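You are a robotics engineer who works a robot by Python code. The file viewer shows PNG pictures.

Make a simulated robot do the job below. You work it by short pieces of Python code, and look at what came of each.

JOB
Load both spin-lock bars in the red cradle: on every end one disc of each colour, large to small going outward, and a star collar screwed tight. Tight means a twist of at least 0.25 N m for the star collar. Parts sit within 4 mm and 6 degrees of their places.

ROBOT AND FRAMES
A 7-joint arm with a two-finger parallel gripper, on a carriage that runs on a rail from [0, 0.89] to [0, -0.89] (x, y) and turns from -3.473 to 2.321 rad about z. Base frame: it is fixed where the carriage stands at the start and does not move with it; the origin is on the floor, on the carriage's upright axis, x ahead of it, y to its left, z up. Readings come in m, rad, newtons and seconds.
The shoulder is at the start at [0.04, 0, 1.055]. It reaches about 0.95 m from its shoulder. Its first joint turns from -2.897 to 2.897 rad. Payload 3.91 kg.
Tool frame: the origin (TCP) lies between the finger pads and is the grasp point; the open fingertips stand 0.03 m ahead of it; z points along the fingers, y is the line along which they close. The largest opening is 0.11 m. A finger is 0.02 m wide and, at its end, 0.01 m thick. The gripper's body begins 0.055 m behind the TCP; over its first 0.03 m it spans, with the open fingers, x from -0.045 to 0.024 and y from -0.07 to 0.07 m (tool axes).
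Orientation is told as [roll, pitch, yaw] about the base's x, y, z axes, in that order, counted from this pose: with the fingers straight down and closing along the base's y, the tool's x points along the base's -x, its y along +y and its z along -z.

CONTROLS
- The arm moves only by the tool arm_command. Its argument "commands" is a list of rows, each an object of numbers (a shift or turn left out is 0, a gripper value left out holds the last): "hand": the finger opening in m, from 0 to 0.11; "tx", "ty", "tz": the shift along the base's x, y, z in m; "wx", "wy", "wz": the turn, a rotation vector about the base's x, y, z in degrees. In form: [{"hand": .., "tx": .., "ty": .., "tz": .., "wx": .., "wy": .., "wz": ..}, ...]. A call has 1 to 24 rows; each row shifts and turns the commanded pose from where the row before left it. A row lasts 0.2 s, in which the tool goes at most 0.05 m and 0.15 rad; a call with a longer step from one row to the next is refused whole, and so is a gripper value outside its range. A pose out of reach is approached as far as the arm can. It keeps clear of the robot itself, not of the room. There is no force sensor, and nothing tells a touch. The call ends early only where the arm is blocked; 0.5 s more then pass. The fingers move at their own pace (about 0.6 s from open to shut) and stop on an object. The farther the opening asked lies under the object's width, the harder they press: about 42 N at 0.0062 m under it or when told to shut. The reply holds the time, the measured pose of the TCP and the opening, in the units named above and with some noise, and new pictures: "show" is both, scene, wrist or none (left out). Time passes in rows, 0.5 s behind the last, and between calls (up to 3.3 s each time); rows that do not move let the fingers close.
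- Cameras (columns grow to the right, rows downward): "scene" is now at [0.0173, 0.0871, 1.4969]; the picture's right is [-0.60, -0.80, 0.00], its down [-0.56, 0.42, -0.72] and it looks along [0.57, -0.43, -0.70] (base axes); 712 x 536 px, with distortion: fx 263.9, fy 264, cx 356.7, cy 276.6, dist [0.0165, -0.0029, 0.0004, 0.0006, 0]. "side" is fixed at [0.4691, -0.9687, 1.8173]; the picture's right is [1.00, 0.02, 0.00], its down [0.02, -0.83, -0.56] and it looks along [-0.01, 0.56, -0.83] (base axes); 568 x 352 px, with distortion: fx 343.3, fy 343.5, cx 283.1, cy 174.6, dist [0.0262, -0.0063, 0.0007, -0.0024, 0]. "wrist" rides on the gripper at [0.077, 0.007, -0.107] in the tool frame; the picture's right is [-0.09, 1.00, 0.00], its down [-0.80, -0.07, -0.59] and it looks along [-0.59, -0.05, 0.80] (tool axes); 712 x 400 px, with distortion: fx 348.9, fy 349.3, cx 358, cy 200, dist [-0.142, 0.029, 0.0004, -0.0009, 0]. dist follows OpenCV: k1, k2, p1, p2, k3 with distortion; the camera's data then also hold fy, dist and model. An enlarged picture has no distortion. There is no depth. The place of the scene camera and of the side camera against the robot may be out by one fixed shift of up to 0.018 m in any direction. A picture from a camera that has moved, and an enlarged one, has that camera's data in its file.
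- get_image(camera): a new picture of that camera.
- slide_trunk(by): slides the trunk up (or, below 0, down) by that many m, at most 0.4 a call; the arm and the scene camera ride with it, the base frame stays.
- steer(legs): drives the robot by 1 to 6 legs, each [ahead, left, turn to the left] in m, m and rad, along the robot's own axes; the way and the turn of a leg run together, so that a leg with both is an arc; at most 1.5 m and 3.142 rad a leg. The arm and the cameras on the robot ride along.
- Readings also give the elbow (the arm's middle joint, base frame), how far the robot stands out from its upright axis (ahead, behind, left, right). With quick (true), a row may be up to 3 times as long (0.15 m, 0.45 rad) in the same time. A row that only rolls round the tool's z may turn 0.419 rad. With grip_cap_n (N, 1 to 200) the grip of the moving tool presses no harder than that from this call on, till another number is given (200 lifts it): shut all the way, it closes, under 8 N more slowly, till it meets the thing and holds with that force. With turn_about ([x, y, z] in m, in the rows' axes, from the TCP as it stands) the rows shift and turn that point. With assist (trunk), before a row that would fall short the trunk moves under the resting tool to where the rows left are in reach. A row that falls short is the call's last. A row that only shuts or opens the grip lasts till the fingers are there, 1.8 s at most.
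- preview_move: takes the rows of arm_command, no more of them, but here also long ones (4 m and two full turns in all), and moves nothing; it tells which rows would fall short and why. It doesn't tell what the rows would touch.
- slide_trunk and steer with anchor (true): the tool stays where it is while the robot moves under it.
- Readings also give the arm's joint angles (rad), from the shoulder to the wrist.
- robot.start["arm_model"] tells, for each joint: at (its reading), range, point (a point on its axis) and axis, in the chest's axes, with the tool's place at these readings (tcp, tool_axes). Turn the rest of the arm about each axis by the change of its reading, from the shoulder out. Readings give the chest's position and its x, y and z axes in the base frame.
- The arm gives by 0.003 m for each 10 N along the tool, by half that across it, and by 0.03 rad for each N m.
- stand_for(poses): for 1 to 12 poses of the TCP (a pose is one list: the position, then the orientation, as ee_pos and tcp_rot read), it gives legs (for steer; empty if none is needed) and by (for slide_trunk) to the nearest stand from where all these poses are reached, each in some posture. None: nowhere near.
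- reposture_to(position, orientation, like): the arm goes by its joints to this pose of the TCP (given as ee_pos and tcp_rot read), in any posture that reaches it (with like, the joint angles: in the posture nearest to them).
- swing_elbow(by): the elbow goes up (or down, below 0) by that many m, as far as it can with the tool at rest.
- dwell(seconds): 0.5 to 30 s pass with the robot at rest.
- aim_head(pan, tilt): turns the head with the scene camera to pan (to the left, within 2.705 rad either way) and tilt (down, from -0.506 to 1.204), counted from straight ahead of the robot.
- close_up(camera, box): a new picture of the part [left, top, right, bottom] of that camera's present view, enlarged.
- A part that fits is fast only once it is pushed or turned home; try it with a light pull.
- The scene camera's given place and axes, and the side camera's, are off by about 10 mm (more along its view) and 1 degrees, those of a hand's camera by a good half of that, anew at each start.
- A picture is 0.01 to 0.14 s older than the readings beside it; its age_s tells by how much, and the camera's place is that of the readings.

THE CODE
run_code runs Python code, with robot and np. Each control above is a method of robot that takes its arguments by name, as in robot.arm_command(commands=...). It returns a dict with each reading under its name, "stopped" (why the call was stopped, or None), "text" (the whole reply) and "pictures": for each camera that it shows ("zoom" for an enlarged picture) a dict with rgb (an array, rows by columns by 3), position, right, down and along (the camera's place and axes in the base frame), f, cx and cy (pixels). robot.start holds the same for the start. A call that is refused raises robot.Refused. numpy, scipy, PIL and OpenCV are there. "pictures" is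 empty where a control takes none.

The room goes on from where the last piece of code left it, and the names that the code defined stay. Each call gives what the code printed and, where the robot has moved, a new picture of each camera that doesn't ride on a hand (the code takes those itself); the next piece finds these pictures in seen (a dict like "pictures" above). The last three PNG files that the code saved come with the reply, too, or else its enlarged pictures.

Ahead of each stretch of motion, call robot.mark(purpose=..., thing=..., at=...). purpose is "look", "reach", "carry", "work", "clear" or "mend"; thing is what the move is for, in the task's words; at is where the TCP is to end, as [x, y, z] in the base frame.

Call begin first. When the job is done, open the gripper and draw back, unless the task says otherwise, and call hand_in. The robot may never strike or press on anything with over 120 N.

Request:
begin()

```text
The code runs in /workdir/runs/start0.
t: 0.0
ee_pos: [0.1139, -0.4719, 1.1009]
tcp_rot: [-0.002, 0.0, 0.0]
opening: 0.11
joint angles: [0.829, 0.316, -0.721, 1.724, 0.223, 1.185, -1.609]
elbow: [0.1199, -0.1282, 1.4082]
trunk travel left (down, up): [-0.5, 0.09]
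robot x, y, heading: [0.0029, 0.001, -0.001]
stands out: [0.209, 0.209, 1.1, 1.1]
chest position: [-0.0005, 0.0003, 1.0544]
chest axes: [[1.0, 0.0, 0.0], [0.0, 1.0, 0.0], [0.0, 0.0, 1.0]]
head pan, tilt: [-0.639, 0.773]
at 0 s; pictures: scene, side
```

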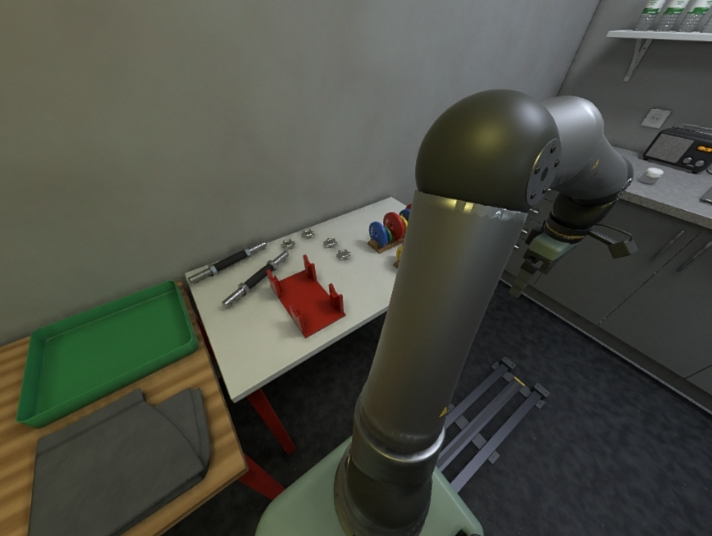

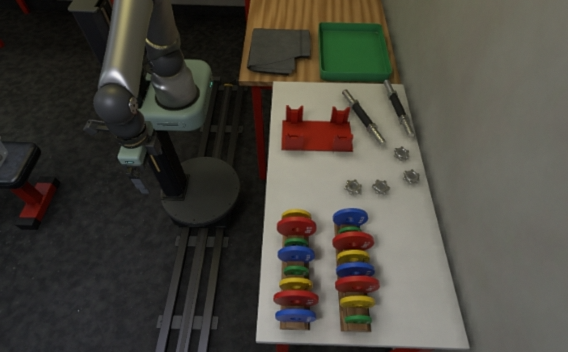

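```python
import numpy as np, cv2, json
from PIL import Image
print(robot.start.keys())
print({k:v for k,v in robot.start.items() if k not in('pictures',)})
for k,p in robot.start['pictures'].items():
    print(k,{a:(b if a!='rgb' else b.shape) for a,b in p.items()})
def save(p,name):
    Image.fromarray(np.asarray(p['rgb']).astype(np.uint8)).save(name)
r=robot.close_up(camera='side',box=[260,190,400,345])
z1=r['pictures']['zoom']; save(z1,'a.png')
print({a:(b if a!='rgb' else b.shape) for a,b in z1.items()})
r=robot.close_up(camera='side',box=[270,70,430,200])
z2=r['pictures']['zoom']; save(z2,'b.png')
r=robot.close_up(camera='scene',box=[180,210,380,350])
z3=r['pictures']['zoom']; save(z3,'c.png')
```

```text
dict_keys(['stopped', 'text', 't', 'ee_pos', 'tcp_rot', 'opening', 'joint angles', 'elbow', 'trunk travel left (down, up)', 'robot x, y, heading', 'stands out', 'chest position', 'chest axes', 'head pan, tilt', 'pictures', 'arm_model'])
{'stopped': None, 'text': 't: 0.0\nee_pos: [0.1139, -0.4719, 1.1009]\ntcp_rot: [-0.002, 0.0, 0.0]\nopening: 0.11\njoint angles: [0.829, 0.316, -0.721, 1.724, 0.223, 1.185, -1.609]\nelbow: [0.1199, -0.1282, 1.4082]\ntrunk travel left (down, up): [-0.5, 0.09]\nrobot x, y, heading: [0.0029, 0.001, -0.001]\nstands out: [0.209, 0.209, 1.1, 1.1]\nchest position: [-0.0005, 0.0003, 1.0544]\nchest axes: [[1.0, 0.0, 0.0], [0.0, 1.0, 0.0], [0.0, 0.0, 1.0]]\nhead pan, tilt: [-0.639, 0.773]', 't': 0.0, 'ee_pos': [0.1139, -0.4719, 1.1009], 'tcp_rot': [-0.002, 0.0, 0.0], 'opening': 0.11, 'joint angles': [0.829, 0.316, -0.721, 1.724, 0.223, 1.185, -1.609], 'elbow': [0.1199, -0.1282, 1.4082], 'trunk travel left (down, up)': [-0.5, 0.09], 'robot x, y, heading': [0.0029, 0.001, -0.001], 'stands out': [0.209, 0.209, 1.1, 1.1], 'chest position': [-0.0005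, 0.0003, 1.0544], 'chest axes': [[1.0, 0.0, 0.0], [0.0, 1.0, 0.0], [0.0, 0.0, 1.0]], 'head pan, tilt': [-0.639, 0.773], 'arm_model': {'at': [0.82833, 0.31643, -0.72134, 1.72404, 0.22323, 1.18438, -1.60989], 'range': [[-2.86234, 2.86234], [-1.46608, 2.05949], [-2.56563, 2.56563], [0.03491, 2.56563], [-2.86234, 2.86234], [-2.00713, 2.00713], [-3.00197, 3.00197]], 'point': [[0.04, 0.0, -0.16], [0.04, 0.0, 0.0], [0.064, -0.0261, 0.1083], [0.1198, -0.1239, 0.3523], [0.1235, -0.2447, 0.3431], [0.1146, -0.4714, 0.2511], [0.1146, -0.4715, 0.1811]], 'axis': [[0.0, 0.0, -1.0], [0.7369, 0.6761, 0.0], [0.2104, -0.2293, 0.9503], [0.9776, 0.0452, -0.2055], [-0.0362, -0.9259, -0.3759], [0.9992, -0.0389, -0.0004], [-0.0004, -0.001, -1.0]], 'slides': [False, False, False, False, False, False, False], 'tcp': [0.1145, -0.4716, 0.0461], 'tool_axes': [[-1.0, -0.0001, 0.0004], [-0.0001, 1.0, -0.001], [-0.0004, -0.001, -1.0]]}}
scene {'position': array([0.0173, 0.0871, 1.4969]), 'right': array([-0.5962, -0.8028,  0.    ]), 'down': array([-0.5605,  0.4163, -0.7159]), 'along': array([ 0.5747, -0.4268, -0.6982]), 'f': 263.9, 'cx': 356.7, 'cy': 276.6, 'fy': 264.0, 'dist': array([ 0.0165, -0.0029,  0.0004,  0.0006,  0.    ]), 'model': 'radial', 'age_s': 0.044, 'rgb': (536, 712, 3)}
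wrist {'position': array([ 0.0357, -0.4644,  1.2077]), 'right': array([ 8.710e-02,  9.962e-01, -4.000e-04]), 'down': array([ 0.8016, -0.0699,  0.5937]), 'along': array([ 0.5915, -0.052 , -0.8047]), 'f': 348.9, 'cx': 358.0, 'cy': 200.0, 'fy': 349.3, 'dist': array([-0.142 ,  0.029 ,  0.0004, -0.0009,  0.    ]), 'model': 'radial', 'age_s': 0.048, 'rgb': (400, 712, 3)}
side {'position': array([ 0.4691, -0.9687,  1.8173]), 'right': array([0.9998, 0.022 , 0.    ]), 'down': array([ 0.0182, -0.8273, -0.5614]), 'along': array([-0.0123,  0.5613, -0.8275]), 'f': 343.3, 'cx': 283.1, 'cy': 174.6, 'fy': 343.5, 'dist': array([ 0.0262, -0.0063,  0.0007, -0.0024,  0.    ]), 'model': 'radial', 'age_s': 0.043, 'rgb': (352, 568, 3)}
{'position': array([ 0.4691, -0.9687,  1.8173]), 'right': array([0.9998, 0.022 , 0.    ]), 'down': array([ 0.0182, -0.8273, -0.5614]), 'along': array([-0.0123,  0.5613, -0.8275]), 'f': 783.5, 'cx': 176.9, 'cy': -35.1, 'age_s': 0.043, 'rgb': (351, 568, 3)}
at 0 s; pictures: a.png, b.png, c.png
```

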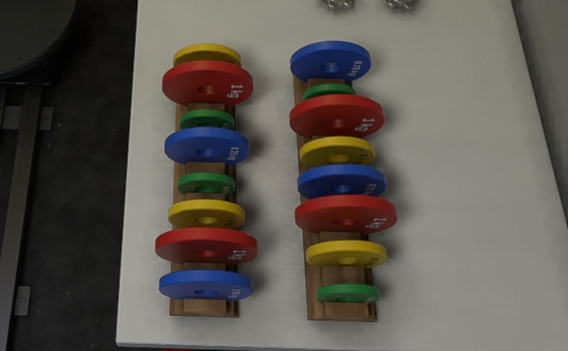

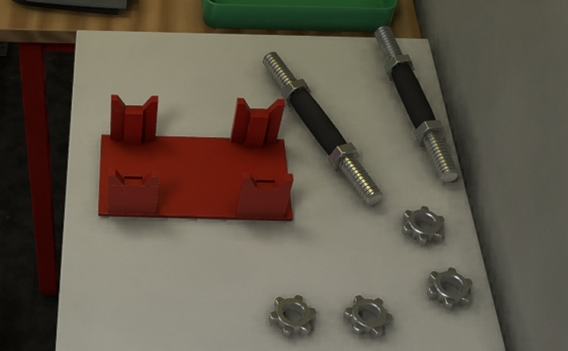

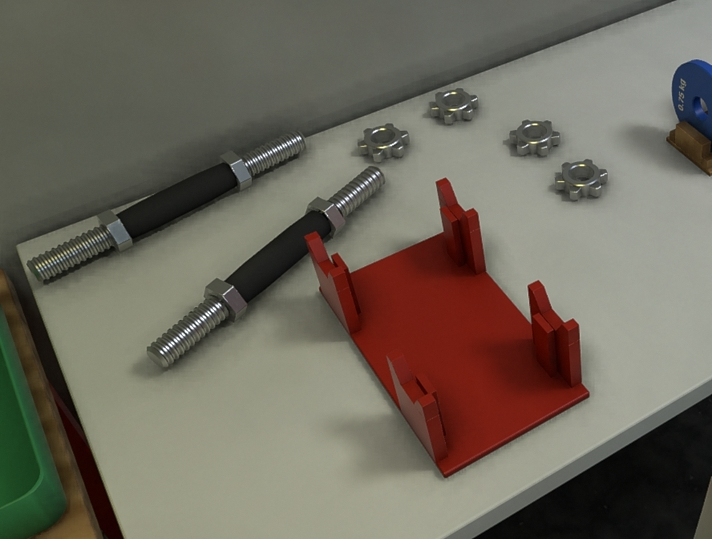

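```python
Z={}
def cu(cam,box,name):
    r=robot.close_up(camera=cam,box=box)
    z=r['pictures']['zoom']; save(z,name+'.png'); Z[name]=z
    print(name,z['f'],z['cx'],z['cy'],z['rgb'].shape)
    return z
cu('scene',[250,245,370,345],'sc_cradle')
cu('side',[272,95,367,160],'sd_cradle')
cu('scene',[180,230,300,320],'sc_bars')
```

```text
sc_cradle 1423.0 607.2 170.4 (539, 712, 3)
sd_cradle 1857.3 86.8 430.0 (351, 568, 3)
sc_bars 1578.8 1051.0 278.8 (539, 712, 3)
at 0 s; pictures: sc_cradle.png, sd_cradle.png, sc_bars.png
```

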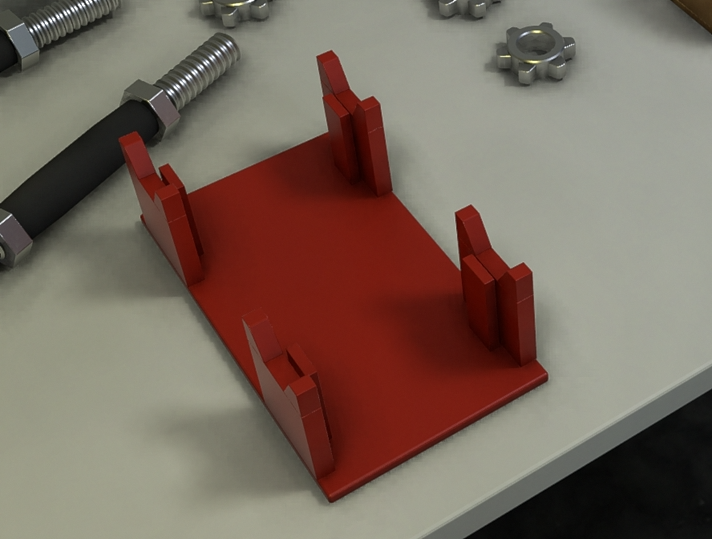

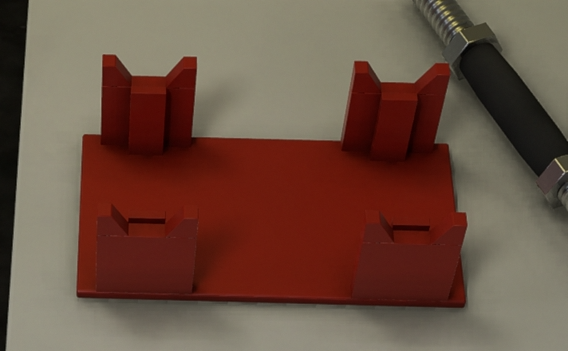

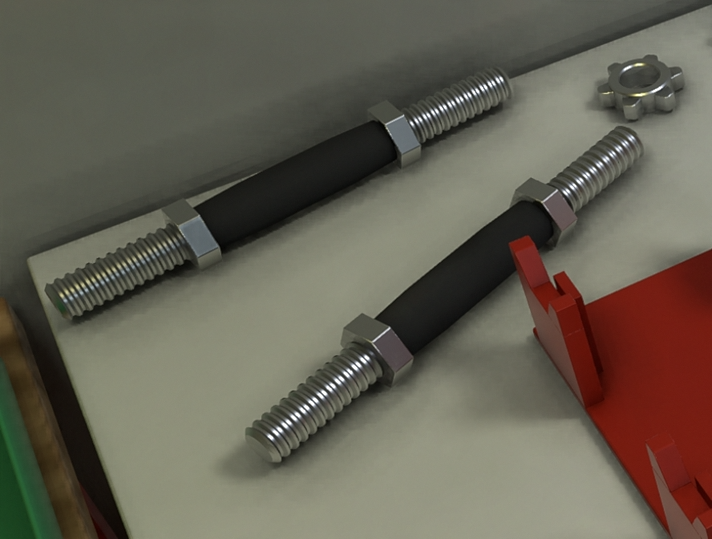

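```python
def Rm(p): return np.array([p['right'],p['down'],p['along']],float)
def Kd(p):
    K=np.array([[p['f'],0,p['cx']],[0,p.get('fy',p['f']),p['cy']],[0,0,1.]])
    d=np.array(p['dist'],float) if 'dist' in p else np.zeros(5)
    return K,d
def ray(p,u,v):
    K,d=Kd(p)
    n=cv2.undistortPointsIter(np.array([[[u,v]]],float),K,d,None,None,(cv2.TERM_CRITERIA_COUNT|cv2.TERM_CRITERIA_EPS,50,1e-9))[0,0]
    w=Rm(p).T@np.array([n[0],n[1],1.]); return np.array(p['position'],float),w/np.linalg.norm(w)
def proj(p,P):
    K,d=Kd(p); P=np.atleast_2d(P)
    c=(P-np.array(p['position']))@Rm(p).T
    return cv2.projectPoints(c.reshape(-1,1,3),np.zeros(3),np.zeros(3),K,d)[0].reshape(-1,2)
def tri(*obs):
    A=np.zeros((3,3));b=np.zeros(3);rs=[]
    for p,u,v in obs:
        o,w=ray(p,u,v);M=np.eye(3)-np.outer(w,w);A+=M;b+=M@o;rs.append((o,M))
    X=np.linalg.solve(A,b)
    return X,[float(np.linalg.norm(M@(X-o))) for o,M in rs]
def onz(p,u,v,z):
    o,w=ray(p,u,v);return o+w*(z-o[2])/w[2]
np.set_printoptions(precision=4,suppress=True,linewidth=150)
a,b=Z['sc_cradle'],Z['sd_cradle']
pairs={'base near-left(-x,+y)':((331,498),(83,135)),'base(-x,-y)':((548,374),(77,293)),'base(+x,+y)':((141,216),(449,144)),
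'post top(+x,+y) outer':((131,138),(441,65)),'post top(+x,-y) outer':((327,57),(461,216)),'post(-x,-y) outerx':((520,271),(103,210)),'post(-x,-y)+x':((466,212),(191,210)),'post(-x,+y)-x':((303,384),(108,58)),'post(-x,+y)+x':((256,318),(190,60))}
for k,(u,v) in pairs.items(): print(k,*tri((a,*u),(b,*v)))
print('table corner',tri((z3,16,246),(z2,428,39)))
for k,(u,v) in {'c1':((383,137),(424,222)),'c2':((454,101),(450,285)),'c3':((535,133),(368,313)),'c4':((582,174),(293,313)),'b1a':((158,355),(270,58)),'b1b':((376,175),(374,198)),'b2a':((35,269),(383,32)),'b2b':((299,141),(450,176))}.items(): print(k,*tri((z3,*u),(z2,*v)))
cu('side',[265,200,325,270],'sd_r1a')
cu('side',[325,200,385,270],'sd_r2a')
cu('scene',[355,190,425,275],'sc_racks')
```

```text
base near-left(-x,+y) [ 0.4467 -0.0473  0.8358] [0.0006491688494595692, 0.0006491688494596298]
base(-x,-y) [ 0.4463 -0.1896  0.834 ] [0.0010024022859317248, 0.0010024022859317263]
base(+x,+y) [ 0.7072 -0.0508  0.8355] [0.00018397783797110355, 0.0001839778379713242]
post top(+x,+y) outer [ 0.688  -0.0553  0.9167] [0.0007946756723034826, 0.0007946756723037187]
post top(+x,-y) outer [ 0.6894 -0.1872  0.9138] [0.0015183092466668105, 0.0015183092466668562]
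post(-x,-y) outerx [ 0.4626 -0.1846  0.9129] [0.0004400081272392532, 0.0004400081272392475]
post(-x,-y)+x [ 0.5184 -0.1845  0.9136] [0.000219616444024604, 0.00021961644402456086]
post(-x,+y)-x [ 0.4633 -0.0519  0.9157] [0.00013649130491987614, 0.0001364913049198841]
post(-x,+y)+x [ 0.5184 -0.0524  0.9148] [0.000864844892710016, 0.0008648448927100421]
table corner (array([0.9525, 0.1727, 0.8297]), [0.0009749588741106443, 0.0009749588741107068])
c1 [ 0.8769 -0.2037  0.8455] [0.00016919400426264024, 0.00016919400426258563]
c2 [ 0.8925 -0.3035  0.8447] [0.00010173115461757079, 0.00010173115461771223]
c3 [ 0.7832 -0.3475  0.8438] [0.000505905896149335, 0.0005059058961494094]
c4 [ 0.6905 -0.3491  0.8433] [0.00039031347761383015, 0.0003903134776136097]
b1a [0.6971 0.1005 0.8509] [0.0007374523049908434, 0.0007374523049905481]
b1b [ 0.8157 -0.1663  0.8482] [0.00034520250520201934, 0.00034520250520217357]
b2a [0.8757 0.1622 0.8516] [0.0012778993342239151, 0.0012778993342239186]
b2b [ 0.9256 -0.1238  0.8464] [3.4384454474840595e-05, 3.4384454475066326e-05]
sd_r1a 1726.4 224.1 -127.5 (351, 568, 3)
sd_r2a 1726.4 -77.5 -127.5 (351, 568, 3)
sc_racks 1675.7 144.7 549.1 (539, 712, 3)
at 0 s; pictures: sd_r1a.png, sd_r2a.png, sc_racks.png
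```

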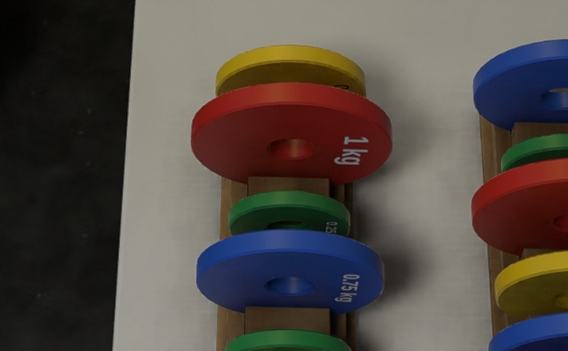

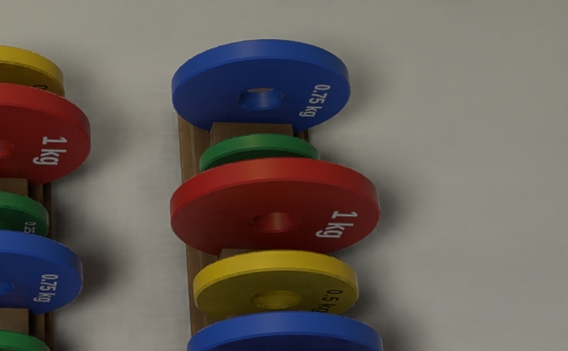

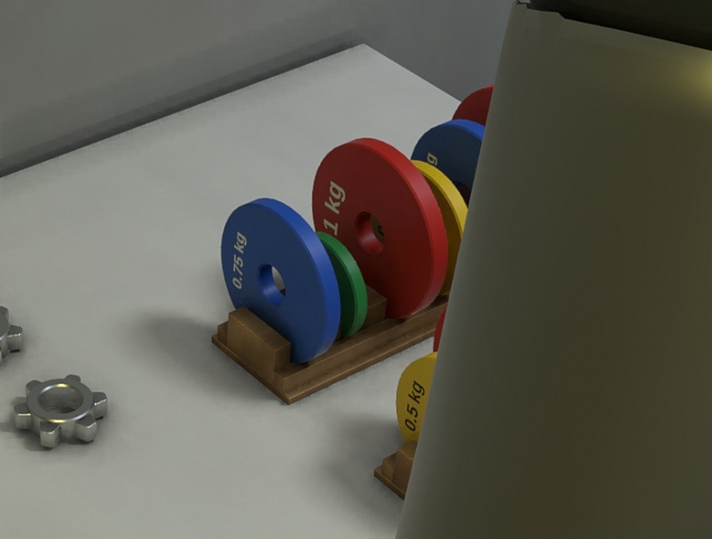

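```python
cu('side',[70,100,190,210],'sd_hand')
cu('scene',[490,180,650,310],'sc_hand')
save(robot.start['pictures']['wrist'],'w0.png')
```

```text
sd_hand 1099.6 769.1 237.9 (351, 568, 3)
sc_hand 1100.8 -521.5 400.3 (539, 712, 3)
at 0 s; pictures: sd_hand.png, sc_hand.png, w0.png
```

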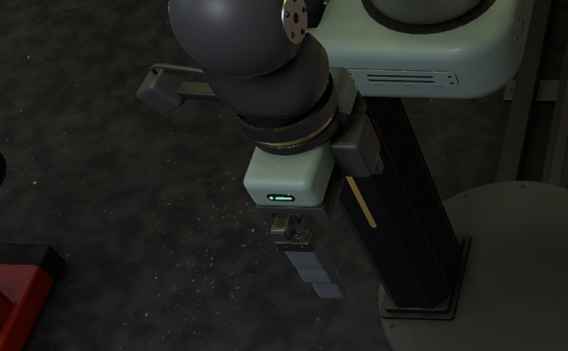

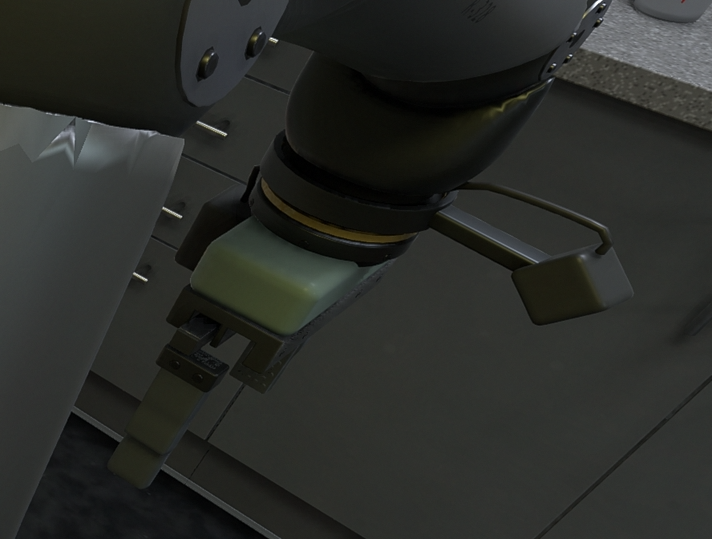

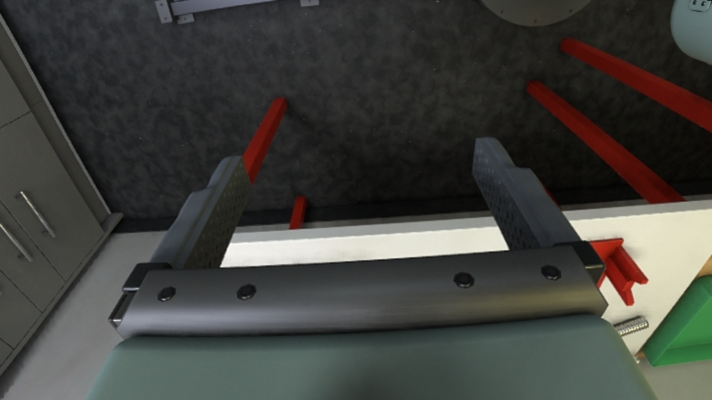

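```python
cu('side',[335,140,430,200],'sd_col')
cu('scene',[270,215,370,275],'sc_col')
cu('side',[235,10,415,120],'sd_tray')
```

```text
sd_col 2009.9 -297.4 202.6 (351, 568, 3)
sc_col 1881.9 617.3 494.5 (539, 712, 3)
sd_tray 1085.1 151.6 520.4 (351, 568, 3)
at 0 s; pictures: sd_col.png, sc_col.png, sd_tray.png
```

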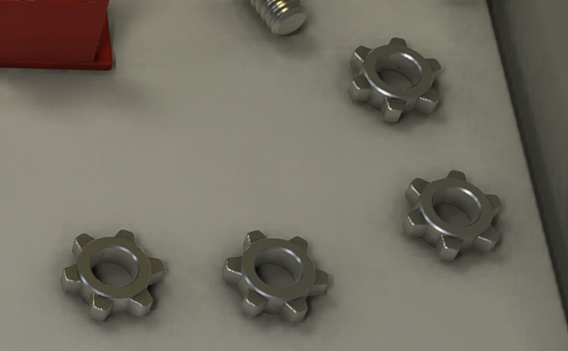

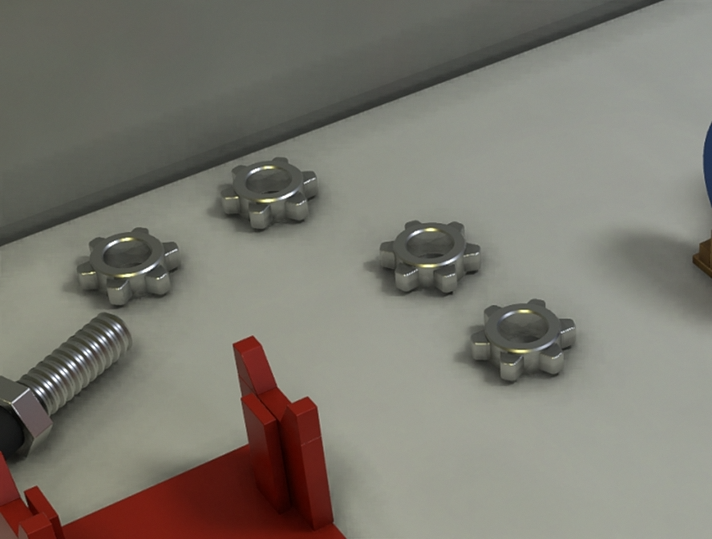

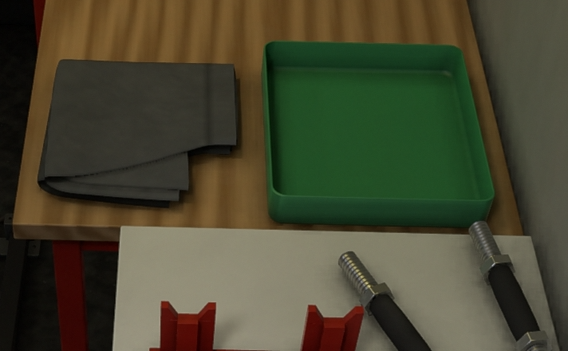

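```python
import time
from scipy.spatial.transform import Rotation as Rot
from scipy.optimize import least_squares
AM=robot.start['arm_model']
q0=np.array(AM['at']);PT=np.array(AM['point']);AX=np.array(AM['axis']);AX/=np.linalg.norm(AX,axis=1)[:,None]
RG=np.array(AM['range'])
T0=np.array(AM['tool_axes']).T
def fk(q,chest=(0,0,1.0545)):
    R=np.eye(3);t=np.zeros(3);pts=[];axs=[]
    for i in range(7):
        pts.append(R@PT[i]+t);axs.append(R@AX[i])
        Ri=Rot.from_rotvec(AX[i]*(q[i]-q0[i])).as_matrix()
        t=t+R@(PT[i]-Ri@PT[i]);R=R@Ri
    c=np.array(chest)
    return R@np.array(AM['tcp'])+t+c,R@T0,np.array(pts)+c,np.array(axs)
print(fk(np.zeros(7)))
for q4 in [0.035,0.1,0.2,0.3,0.4,0.5]:
    q=np.zeros(7);q[3]=q4;p=fk(q)[2];print(q4,np.linalg.norm(p[5]-p[1]))
R0=np.diag([-1.,1,-1])
def rpy2R(r): return Rot.from_euler('xyz',r).as_matrix()@R0
def R2rpy(R): return Rot.from_matrix(R@R0.T).as_euler('xyz')
def Rx(d):return Rot.from_euler('x',d,degrees=True).as_matrix()
def Ry(d):return Rot.from_euler('y',d,degrees=True).as_matrix()
def Rz(d):return Rot.from_euler('z',d,degrees=True).as_matrix()
for tilt in [0,15,20,25,30,35,40]:
    R=Ry(-tilt)@Rz(90)@R0
    P=np.array([0.90,0.019,0.848])-R[:,2]*0.024
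    try: print(tilt,robot.stand_for(poses=[list(P)+list(R2rpy(R))])['text'])
    except Exception as e: print(tilt,e)
```

```text
(array([0.04  , 0.0001, 1.9995]), array([[ 1.    ,  0.    , -0.0001],
       [-0.    ,  1.    ,  0.    ],
       [ 0.0001, -0.    ,  1.    ]]), array([[0.04  , 0.    , 0.8945],
       [0.04  , 0.    , 1.0545],
       [0.04  , 0.    , 1.1685],
       [0.0778, 0.    , 1.4345],
       [0.0401, 0.0001, 1.5497],
       [0.04  , 0.    , 1.7945],
       [0.04  , 0.0001, 1.8645]]), array([[ 0.    ,  0.    , -1.    ],
       [ 0.0001,  1.    ,  0.    ],
       [ 0.    ,  0.    ,  1.    ],
       [ 0.0001,  1.    ,  0.    ],
       [-0.0001, -0.    ,  1.    ],
       [ 0.0001,  1.    ,  0.    ],
       [-0.0001,  0.    ,  1.    ]]))
0.035 0.7412104545301929
0.1 0.7428566738667122
0.2 0.7438580624025101
0.3 0.743001526124911
0.4 0.7402892105514609
0.5 0.7357279098393946
0 legs: None
by: None
15 legs: None
by: None
20 legs: None
by: None
25 legs: None
by: None
30 legs: None
by: None
35 legs: None
by: None
40 legs: None
by: None
at 0 s; pictures: scene, side
```

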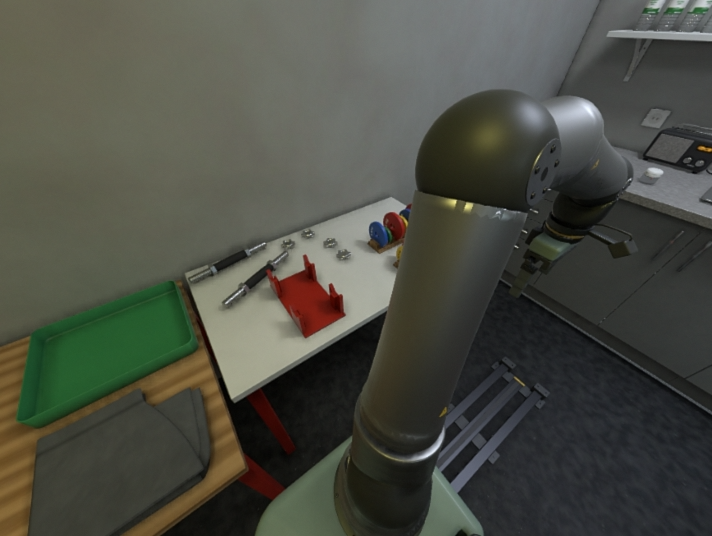

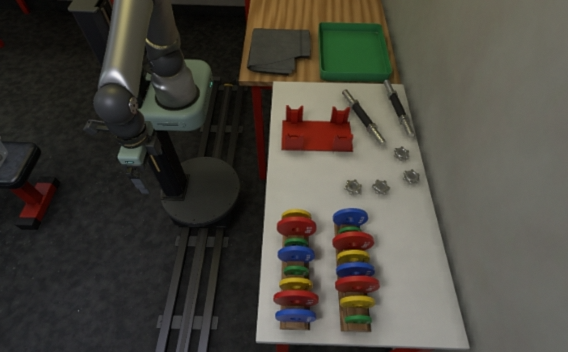

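```python
CP=np.array([0.1145,-0.4716,1.1006]);CR=R0.copy()
def row(p0,R_0,p1,R_1,hand=None):
    w=Rot.from_matrix(R_1@R_0.T).as_rotvec(degrees=True);d=np.array(p1)-np.array(p0)
    r=dict(tx=float(d[0]),ty=float(d[1]),tz=float(d[2]),wx=float(w[0]),wy=float(w[1]),wz=float(w[2]))
    if hand is not None:r['hand']=float(hand)
    return r
for yaw in (90,-90):
  for tilt in [25,30,35,40,50]:
    R=Ry(-tilt)@Rz(yaw)@R0
    P=np.array([0.90,0.019,0.848])-R[:,2]*0.024
    mid=np.array([0.55,-0.05,1.05])
    r=robot.preview_move(commands=[row(CP,CR,mid,R),row(mid,R,P,R)])
    print(yaw,tilt,R[:,2],r['text'])
print(r.keys())
for x in [0.70,0.74,0.76,0.78]:
    print(x,robot.stand_for(poses=[[x,0,0.86,0,0,0]])['text'])
for tilt in [45,50,60,70]:
    R=Ry(-tilt)@Rz(90)@R0
    P=np.array([0.90,0.019,0.848])-R[:,2]*0.024
    print(tilt,robot.stand_for(poses=[list(P)+list(R2rpy(R))])['text'])
```

```text
90 25 [ 0.4226  0.     -0.9063] would fall short: row 2 (row 2: the arm is stretched; short by 0.022 m and 0.0 rad; no clear posture reaches the last pose from here; it does with the tool turned by [0.0, -0.524, 0.0] rad about the base axes; with assist the robot looks for a place from which the rows are in reach)
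90 30 [ 0.5    0.    -0.866] every row is in reach
90 35 [ 0.5736  0.     -0.8192] every row is in reach
90 40 [ 0.6428  0.     -0.766 ] every row is in reach
90 50 [ 0.766   0.     -0.6428] every row is in reach
-90 25 [ 0.4226  0.     -0.9063] would fall short: row 2 (row 2: the arm is stretched; short by 0.023 m and 0.0 rad; no clear posture reaches the last pose from here; it does with the tool turned by [0.0, -0.524, 0.0] rad about the base axes; with assist the robot looks for a place from which the rows are in reach)
-90 30 [ 0.5    0.    -0.866] every row is in reach
-90 35 [ 0.5736  0.     -0.8192] every row is in reach
-90 40 [ 0.6428  0.     -0.766 ] every row is in reach
-90 50 [ 0.766   0.     -0.6428] every row is in reach
dict_keys(['stopped', 'text', 'every row is in reach', 'pictures'])
0.7 legs: []
by: 0.0
0.74 legs: []
by: 0.0
0.76 legs: None
by: None
0.78 legs: None
by: None
45 legs: []
by: 0.0
50 legs: []
by: 0.0
60 legs: []
by: -0.1
70 legs: []
by: -0.1
at 0 s; pictures: scene, side
```

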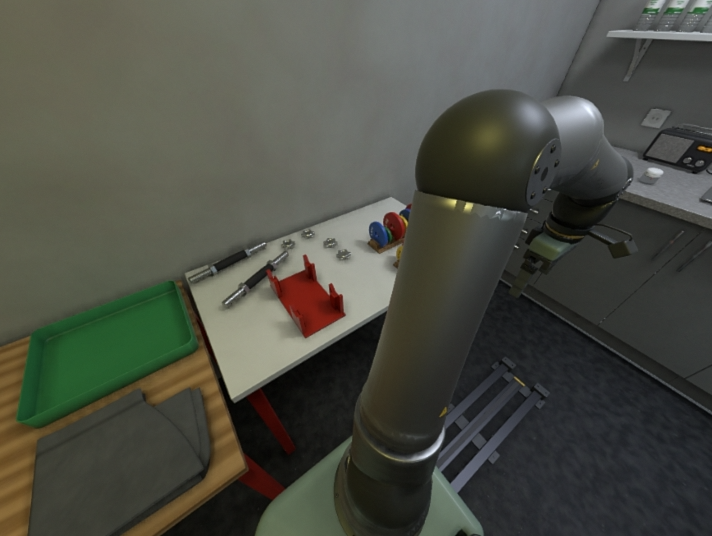

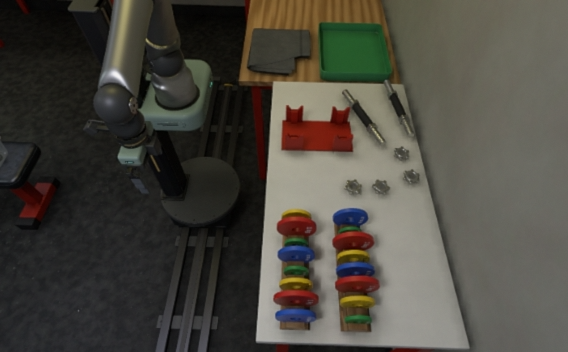

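```python
SZ={'scene':(712,536,263.9),'side':(568,352,343.3),'wrist':(712,400,348.9)}
def mosaic(cam,box,zoom=6):
    W,H,f0=SZ[cam];tw,th=W/zoom,H/zoom
    nx=max(1,int(np.ceil((box[2]-box[0]-tw)/(tw*0.85)))+1);ny=max(1,int(np.ceil((box[3]-box[1]-th)/(th*0.85)))+1)
    xs=np.linspace(box[0],max(box[0],box[2]-tw),nx);ys=np.linspace(box[1],max(box[1],box[3]-th),ny)
    ts=[]
    for y in ys:
        for x in xs:
            x=min(x,W-tw);y=min(y,H-th)
            ts.append(robot.close_up(camera=cam,box=[int(x),int(y),int(x+tw),int(y+th)])['pictures']['zoom'])
    F=f0*zoom
    ext=np.array([[-t['cx']/t['f'],-t['cy']/t['f'],(t['rgb'].shape[1]-1-t['cx'])/t['f'],(t['rgb'].shape[0]-1-t['cy'])/t['f']] for t in ts])
    x0,y0=ext[:,0].min(),ext[:,1].min();x1,y1=ext[:,2].max(),ext[:,3].max()
    w,h=int((x1-x0)*F),int((y1-y0)*F);cx,cy=-x0*F,-y0*F
    acc=np.zeros((h,w,3),np.float32);wt=np.zeros((h,w),np.float32)
    for t in ts:
        s=F/t['f'];M=np.array([[s,0,cx-s*t['cx']],[0,s,cy-s*t['cy']]])
        hh,ww=t['rgb'].shape[:2]
        m=np.minimum.outer(np.minimum(np.arange(hh),np.arange(hh)[::-1]),np.minimum(np.arange(ww),np.arange(ww)[::-1])).astype(np.float32)
        m=np.clip(m,0.01,30)
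        mw=cv2.warpAffine(m,M,(w,h),flags=cv2.INTER_LINEAR)
        acc+=cv2.warpAffine(np.asarray(t['rgb'],np.float32),M,(w,h),flags=cv2.INTER_CUBIC,borderMode=cv2.BORDER_REPLICATE)*mw[...,None];wt+=mw
    img=np.clip(acc/np.maximum(wt,1e-6)[...,None],0,255).astype(np.uint8)
    p={k:np.mean([t[k] for t in ts],axis=0) for k in('position','right','down','along')}
    p.update(f=F,cx=cx,cy=cy,rgb=img,cam=cam,spread=np.std([t['position'] for t in ts],axis=0))
    return p
t=time.time()
S0=mosaic('side',[250,70,480,352]);save(S0,'S0.png');print(S0['rgb'].shape,S0['spread'],time.time()-t)
C0=mosaic('scene',[170,190,430,410]);save(C0,'C0.png');print(C0['rgb'].shape,C0['spread'],time.time()-t)
```

```text
(1683, 1381, 3) [0. 0. 0.] 27.99428653717041
(1318, 1554, 3) [0. 0. 0.] 52.48185753822327
at 0 s; pictures: S0.png, C0.png
```

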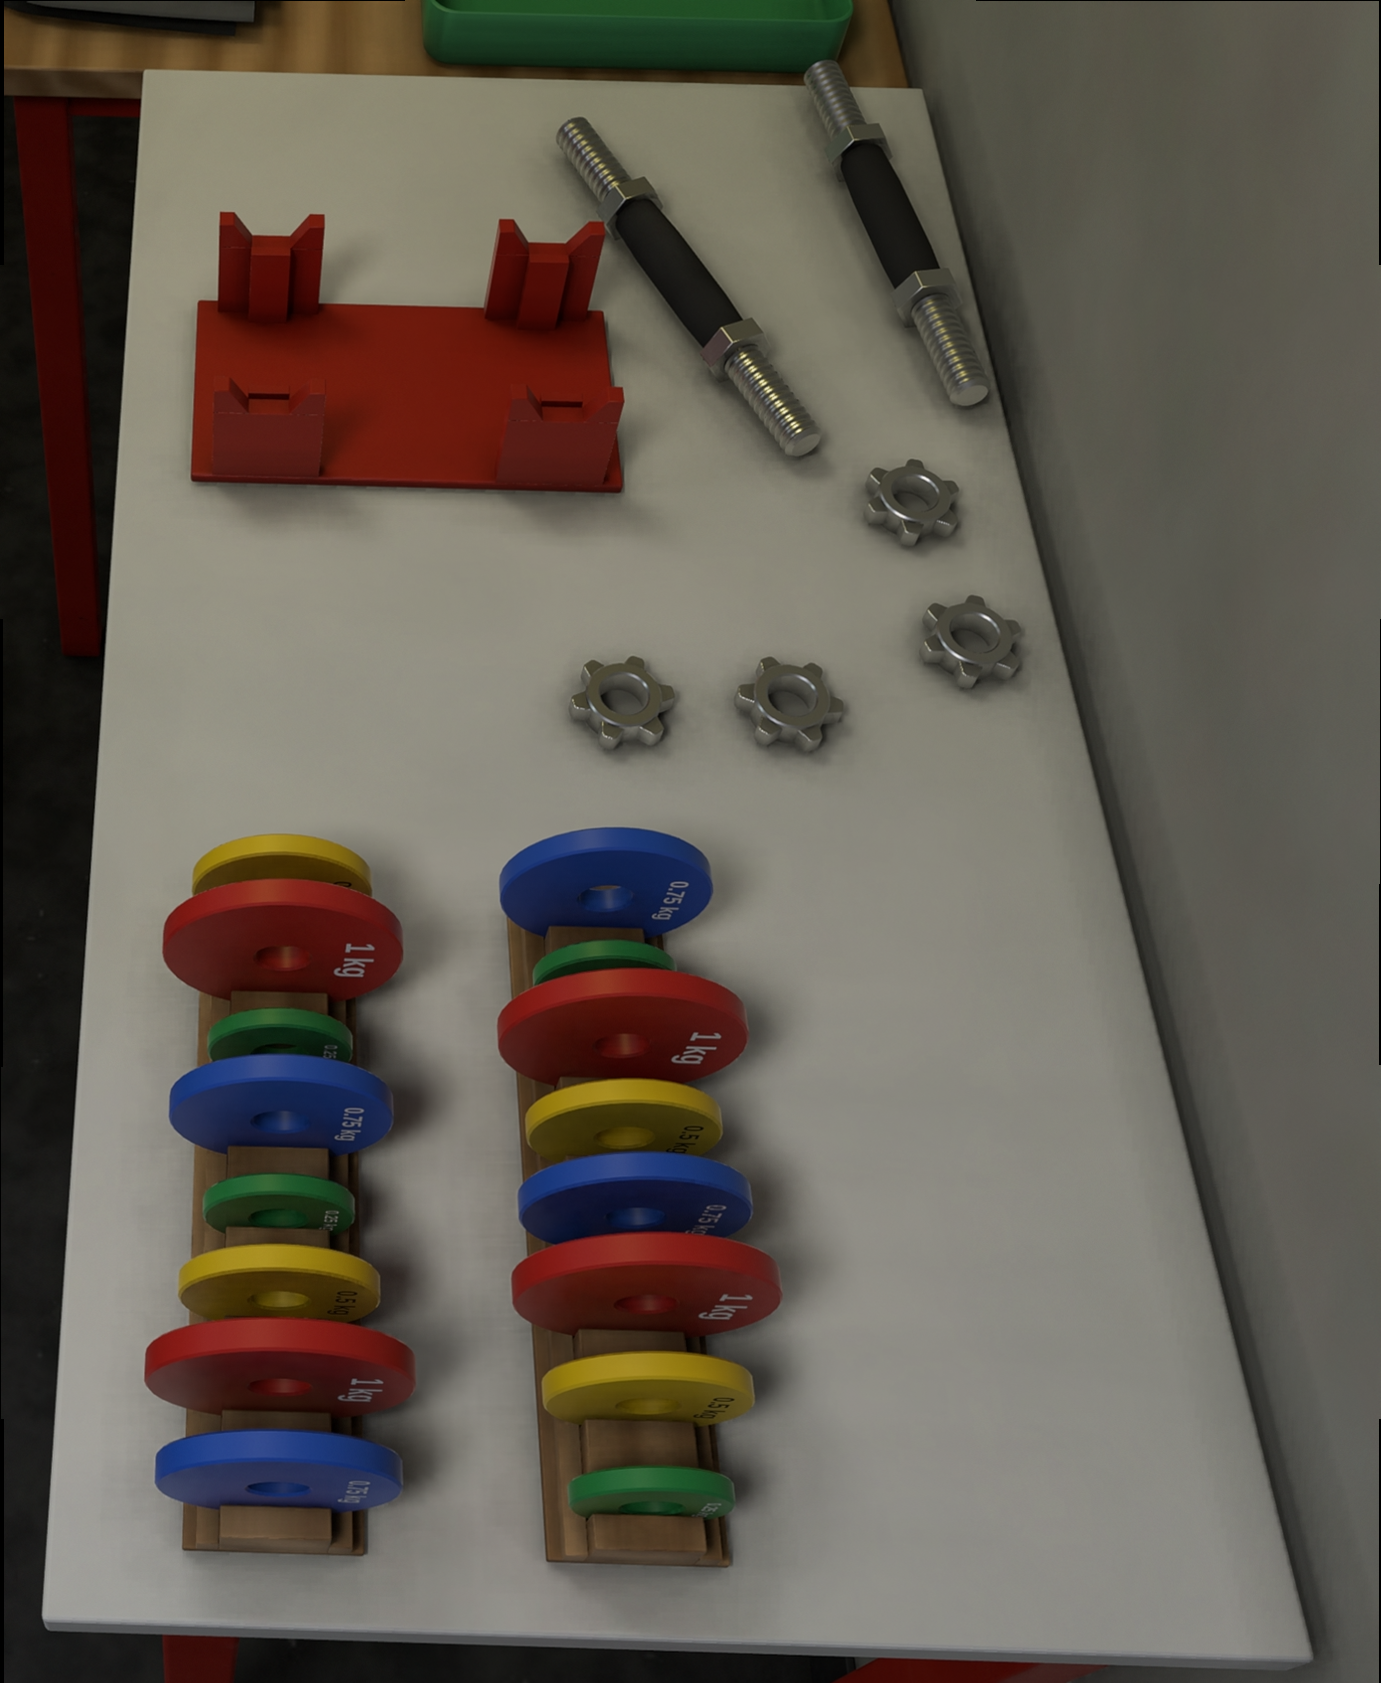

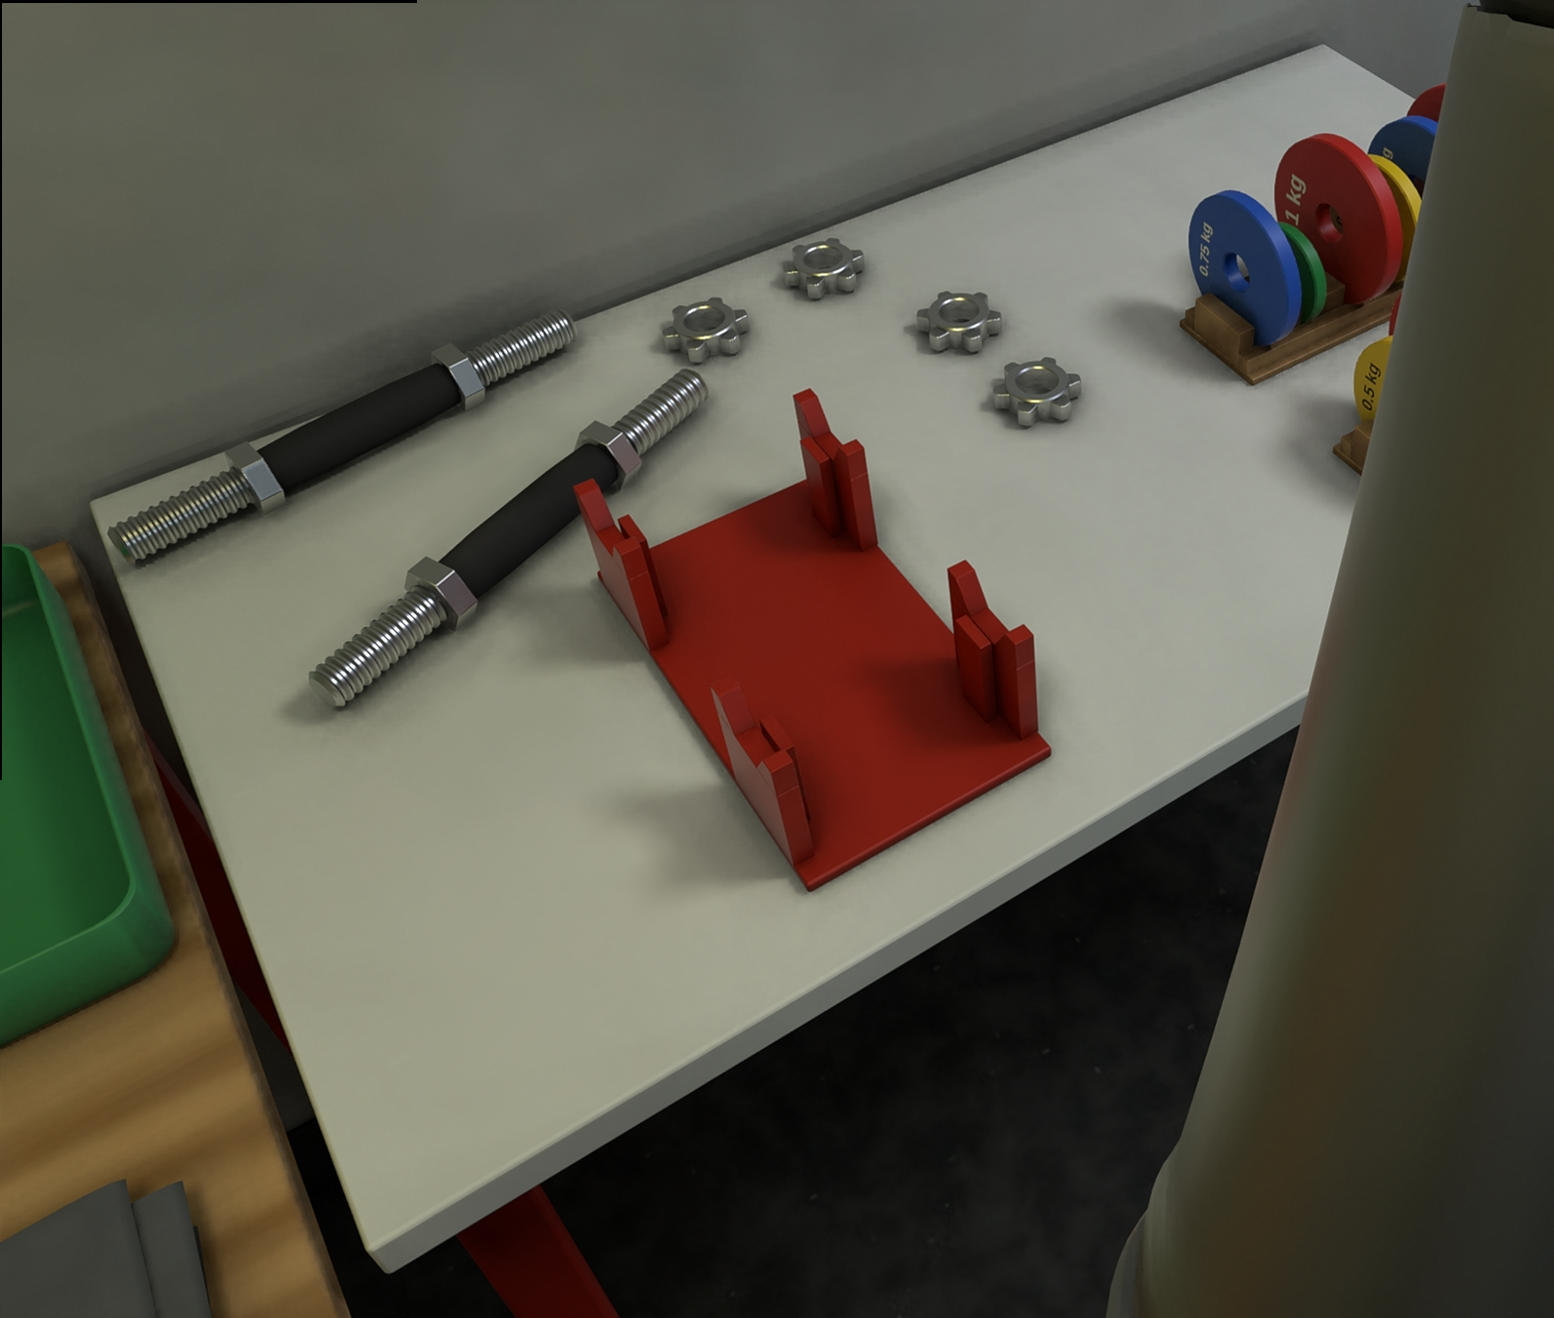

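```python
def crop(p,box,s=3,name=None,pts=None):
    x0,y0,x1,y1=[int(v) for v in box]
    im=cv2.resize(np.asarray(p['rgb'])[y0:y1,x0:x1],None,fx=s,fy=s,interpolation=cv2.INTER_CUBIC)
    q=dict(p);q.update(rgb=im,f=p['f']*s,cx=(p['cx']-x0+0.5)*s-0.5,cy=(p['cy']-y0+0.5)*s-0.5)
    if name:save(q,name)
    return q
def gam(p,g=0.6):
    q=dict(p);q['rgb']=(255*(np.asarray(p['rgb'])/255.)**g).astype(np.uint8);return q
P_={'tab+x+y':((91,501),(922,89)),'tab-x+y':((372,1250),(144,70)),'tab+x-y':((1323,44),(1311,1657)),
'hexA1':((432,558),(627,180)),'rack2 corner':((1253,382),(508,850)),
'b1+':((328,691),(570,128)),'b1-':((695,385),(803,444)),'b2+':((122,546),(820,72)),'b2-':((565,326),(971,394)),
'c1':((706,318),(911,491)),'c2':((824,258),(974,631)),'c3':((960,309),(792,693)),'c4':((1037,378),(624,692))}
for k,(u,v) in P_.items():print(k,*tri((C0,*u),(S0,*v)))
A=crop(gam(C0),[560,370,1080,900],2.5,'a.png');B=crop(gam(S0),[180,195,640,500],3,'b.png');Cc=crop(gam(C0),[1160,110,1460,490],3,'c.png')
```

```text
tab+x+y [0.9516 0.1713 0.8311] [0.0011401744655657887, 0.001140174465565889]
tab-x+y [0.4034 0.1787 0.831 ] [0.0010661617546875092, 0.001066161754687298]
tab+x-y [ 0.9458 -0.8265  0.8266] [0.0017005461550370022, 0.0017005461550370523]
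hexA1 [0.7232 0.0257 0.8792] [0.0020078061313078205, 0.0020078061313077177]
rack2 corner [ 0.6121 -0.4555  0.8487] [0.00866716172001175, 0.008667161720011678]
b1+ [0.6949 0.102  0.8509] [0.0005059380925349887, 0.0005059380925351557]
b1- [ 0.8159 -0.1673  0.8468] [0.00016775885713015621, 0.00016775885713021747]
b2+ [0.8735 0.1633 0.851 ] [0.00044421377169509075, 0.0004442137716950027]
b2- [ 0.9254 -0.1248  0.8466] [0.0003209978981754838, 0.0003209978981755288]
c1 [ 0.8742 -0.2039  0.849 ] [3.3494802754480376e-05, 3.3494802754583044e-05]
c2 [ 0.8928 -0.3034  0.8468] [0.0009364935283477402, 0.0009364935283474014]
c3 [ 0.7833 -0.3479  0.8475] [0.0008457497230396209, 0.0008457497230395499]
c4 [ 0.6906 -0.3484  0.8469] [0.00017036240475621693, 0.00017036240475638612]
at 0 s; pictures: a.png, b.png, c.png
```

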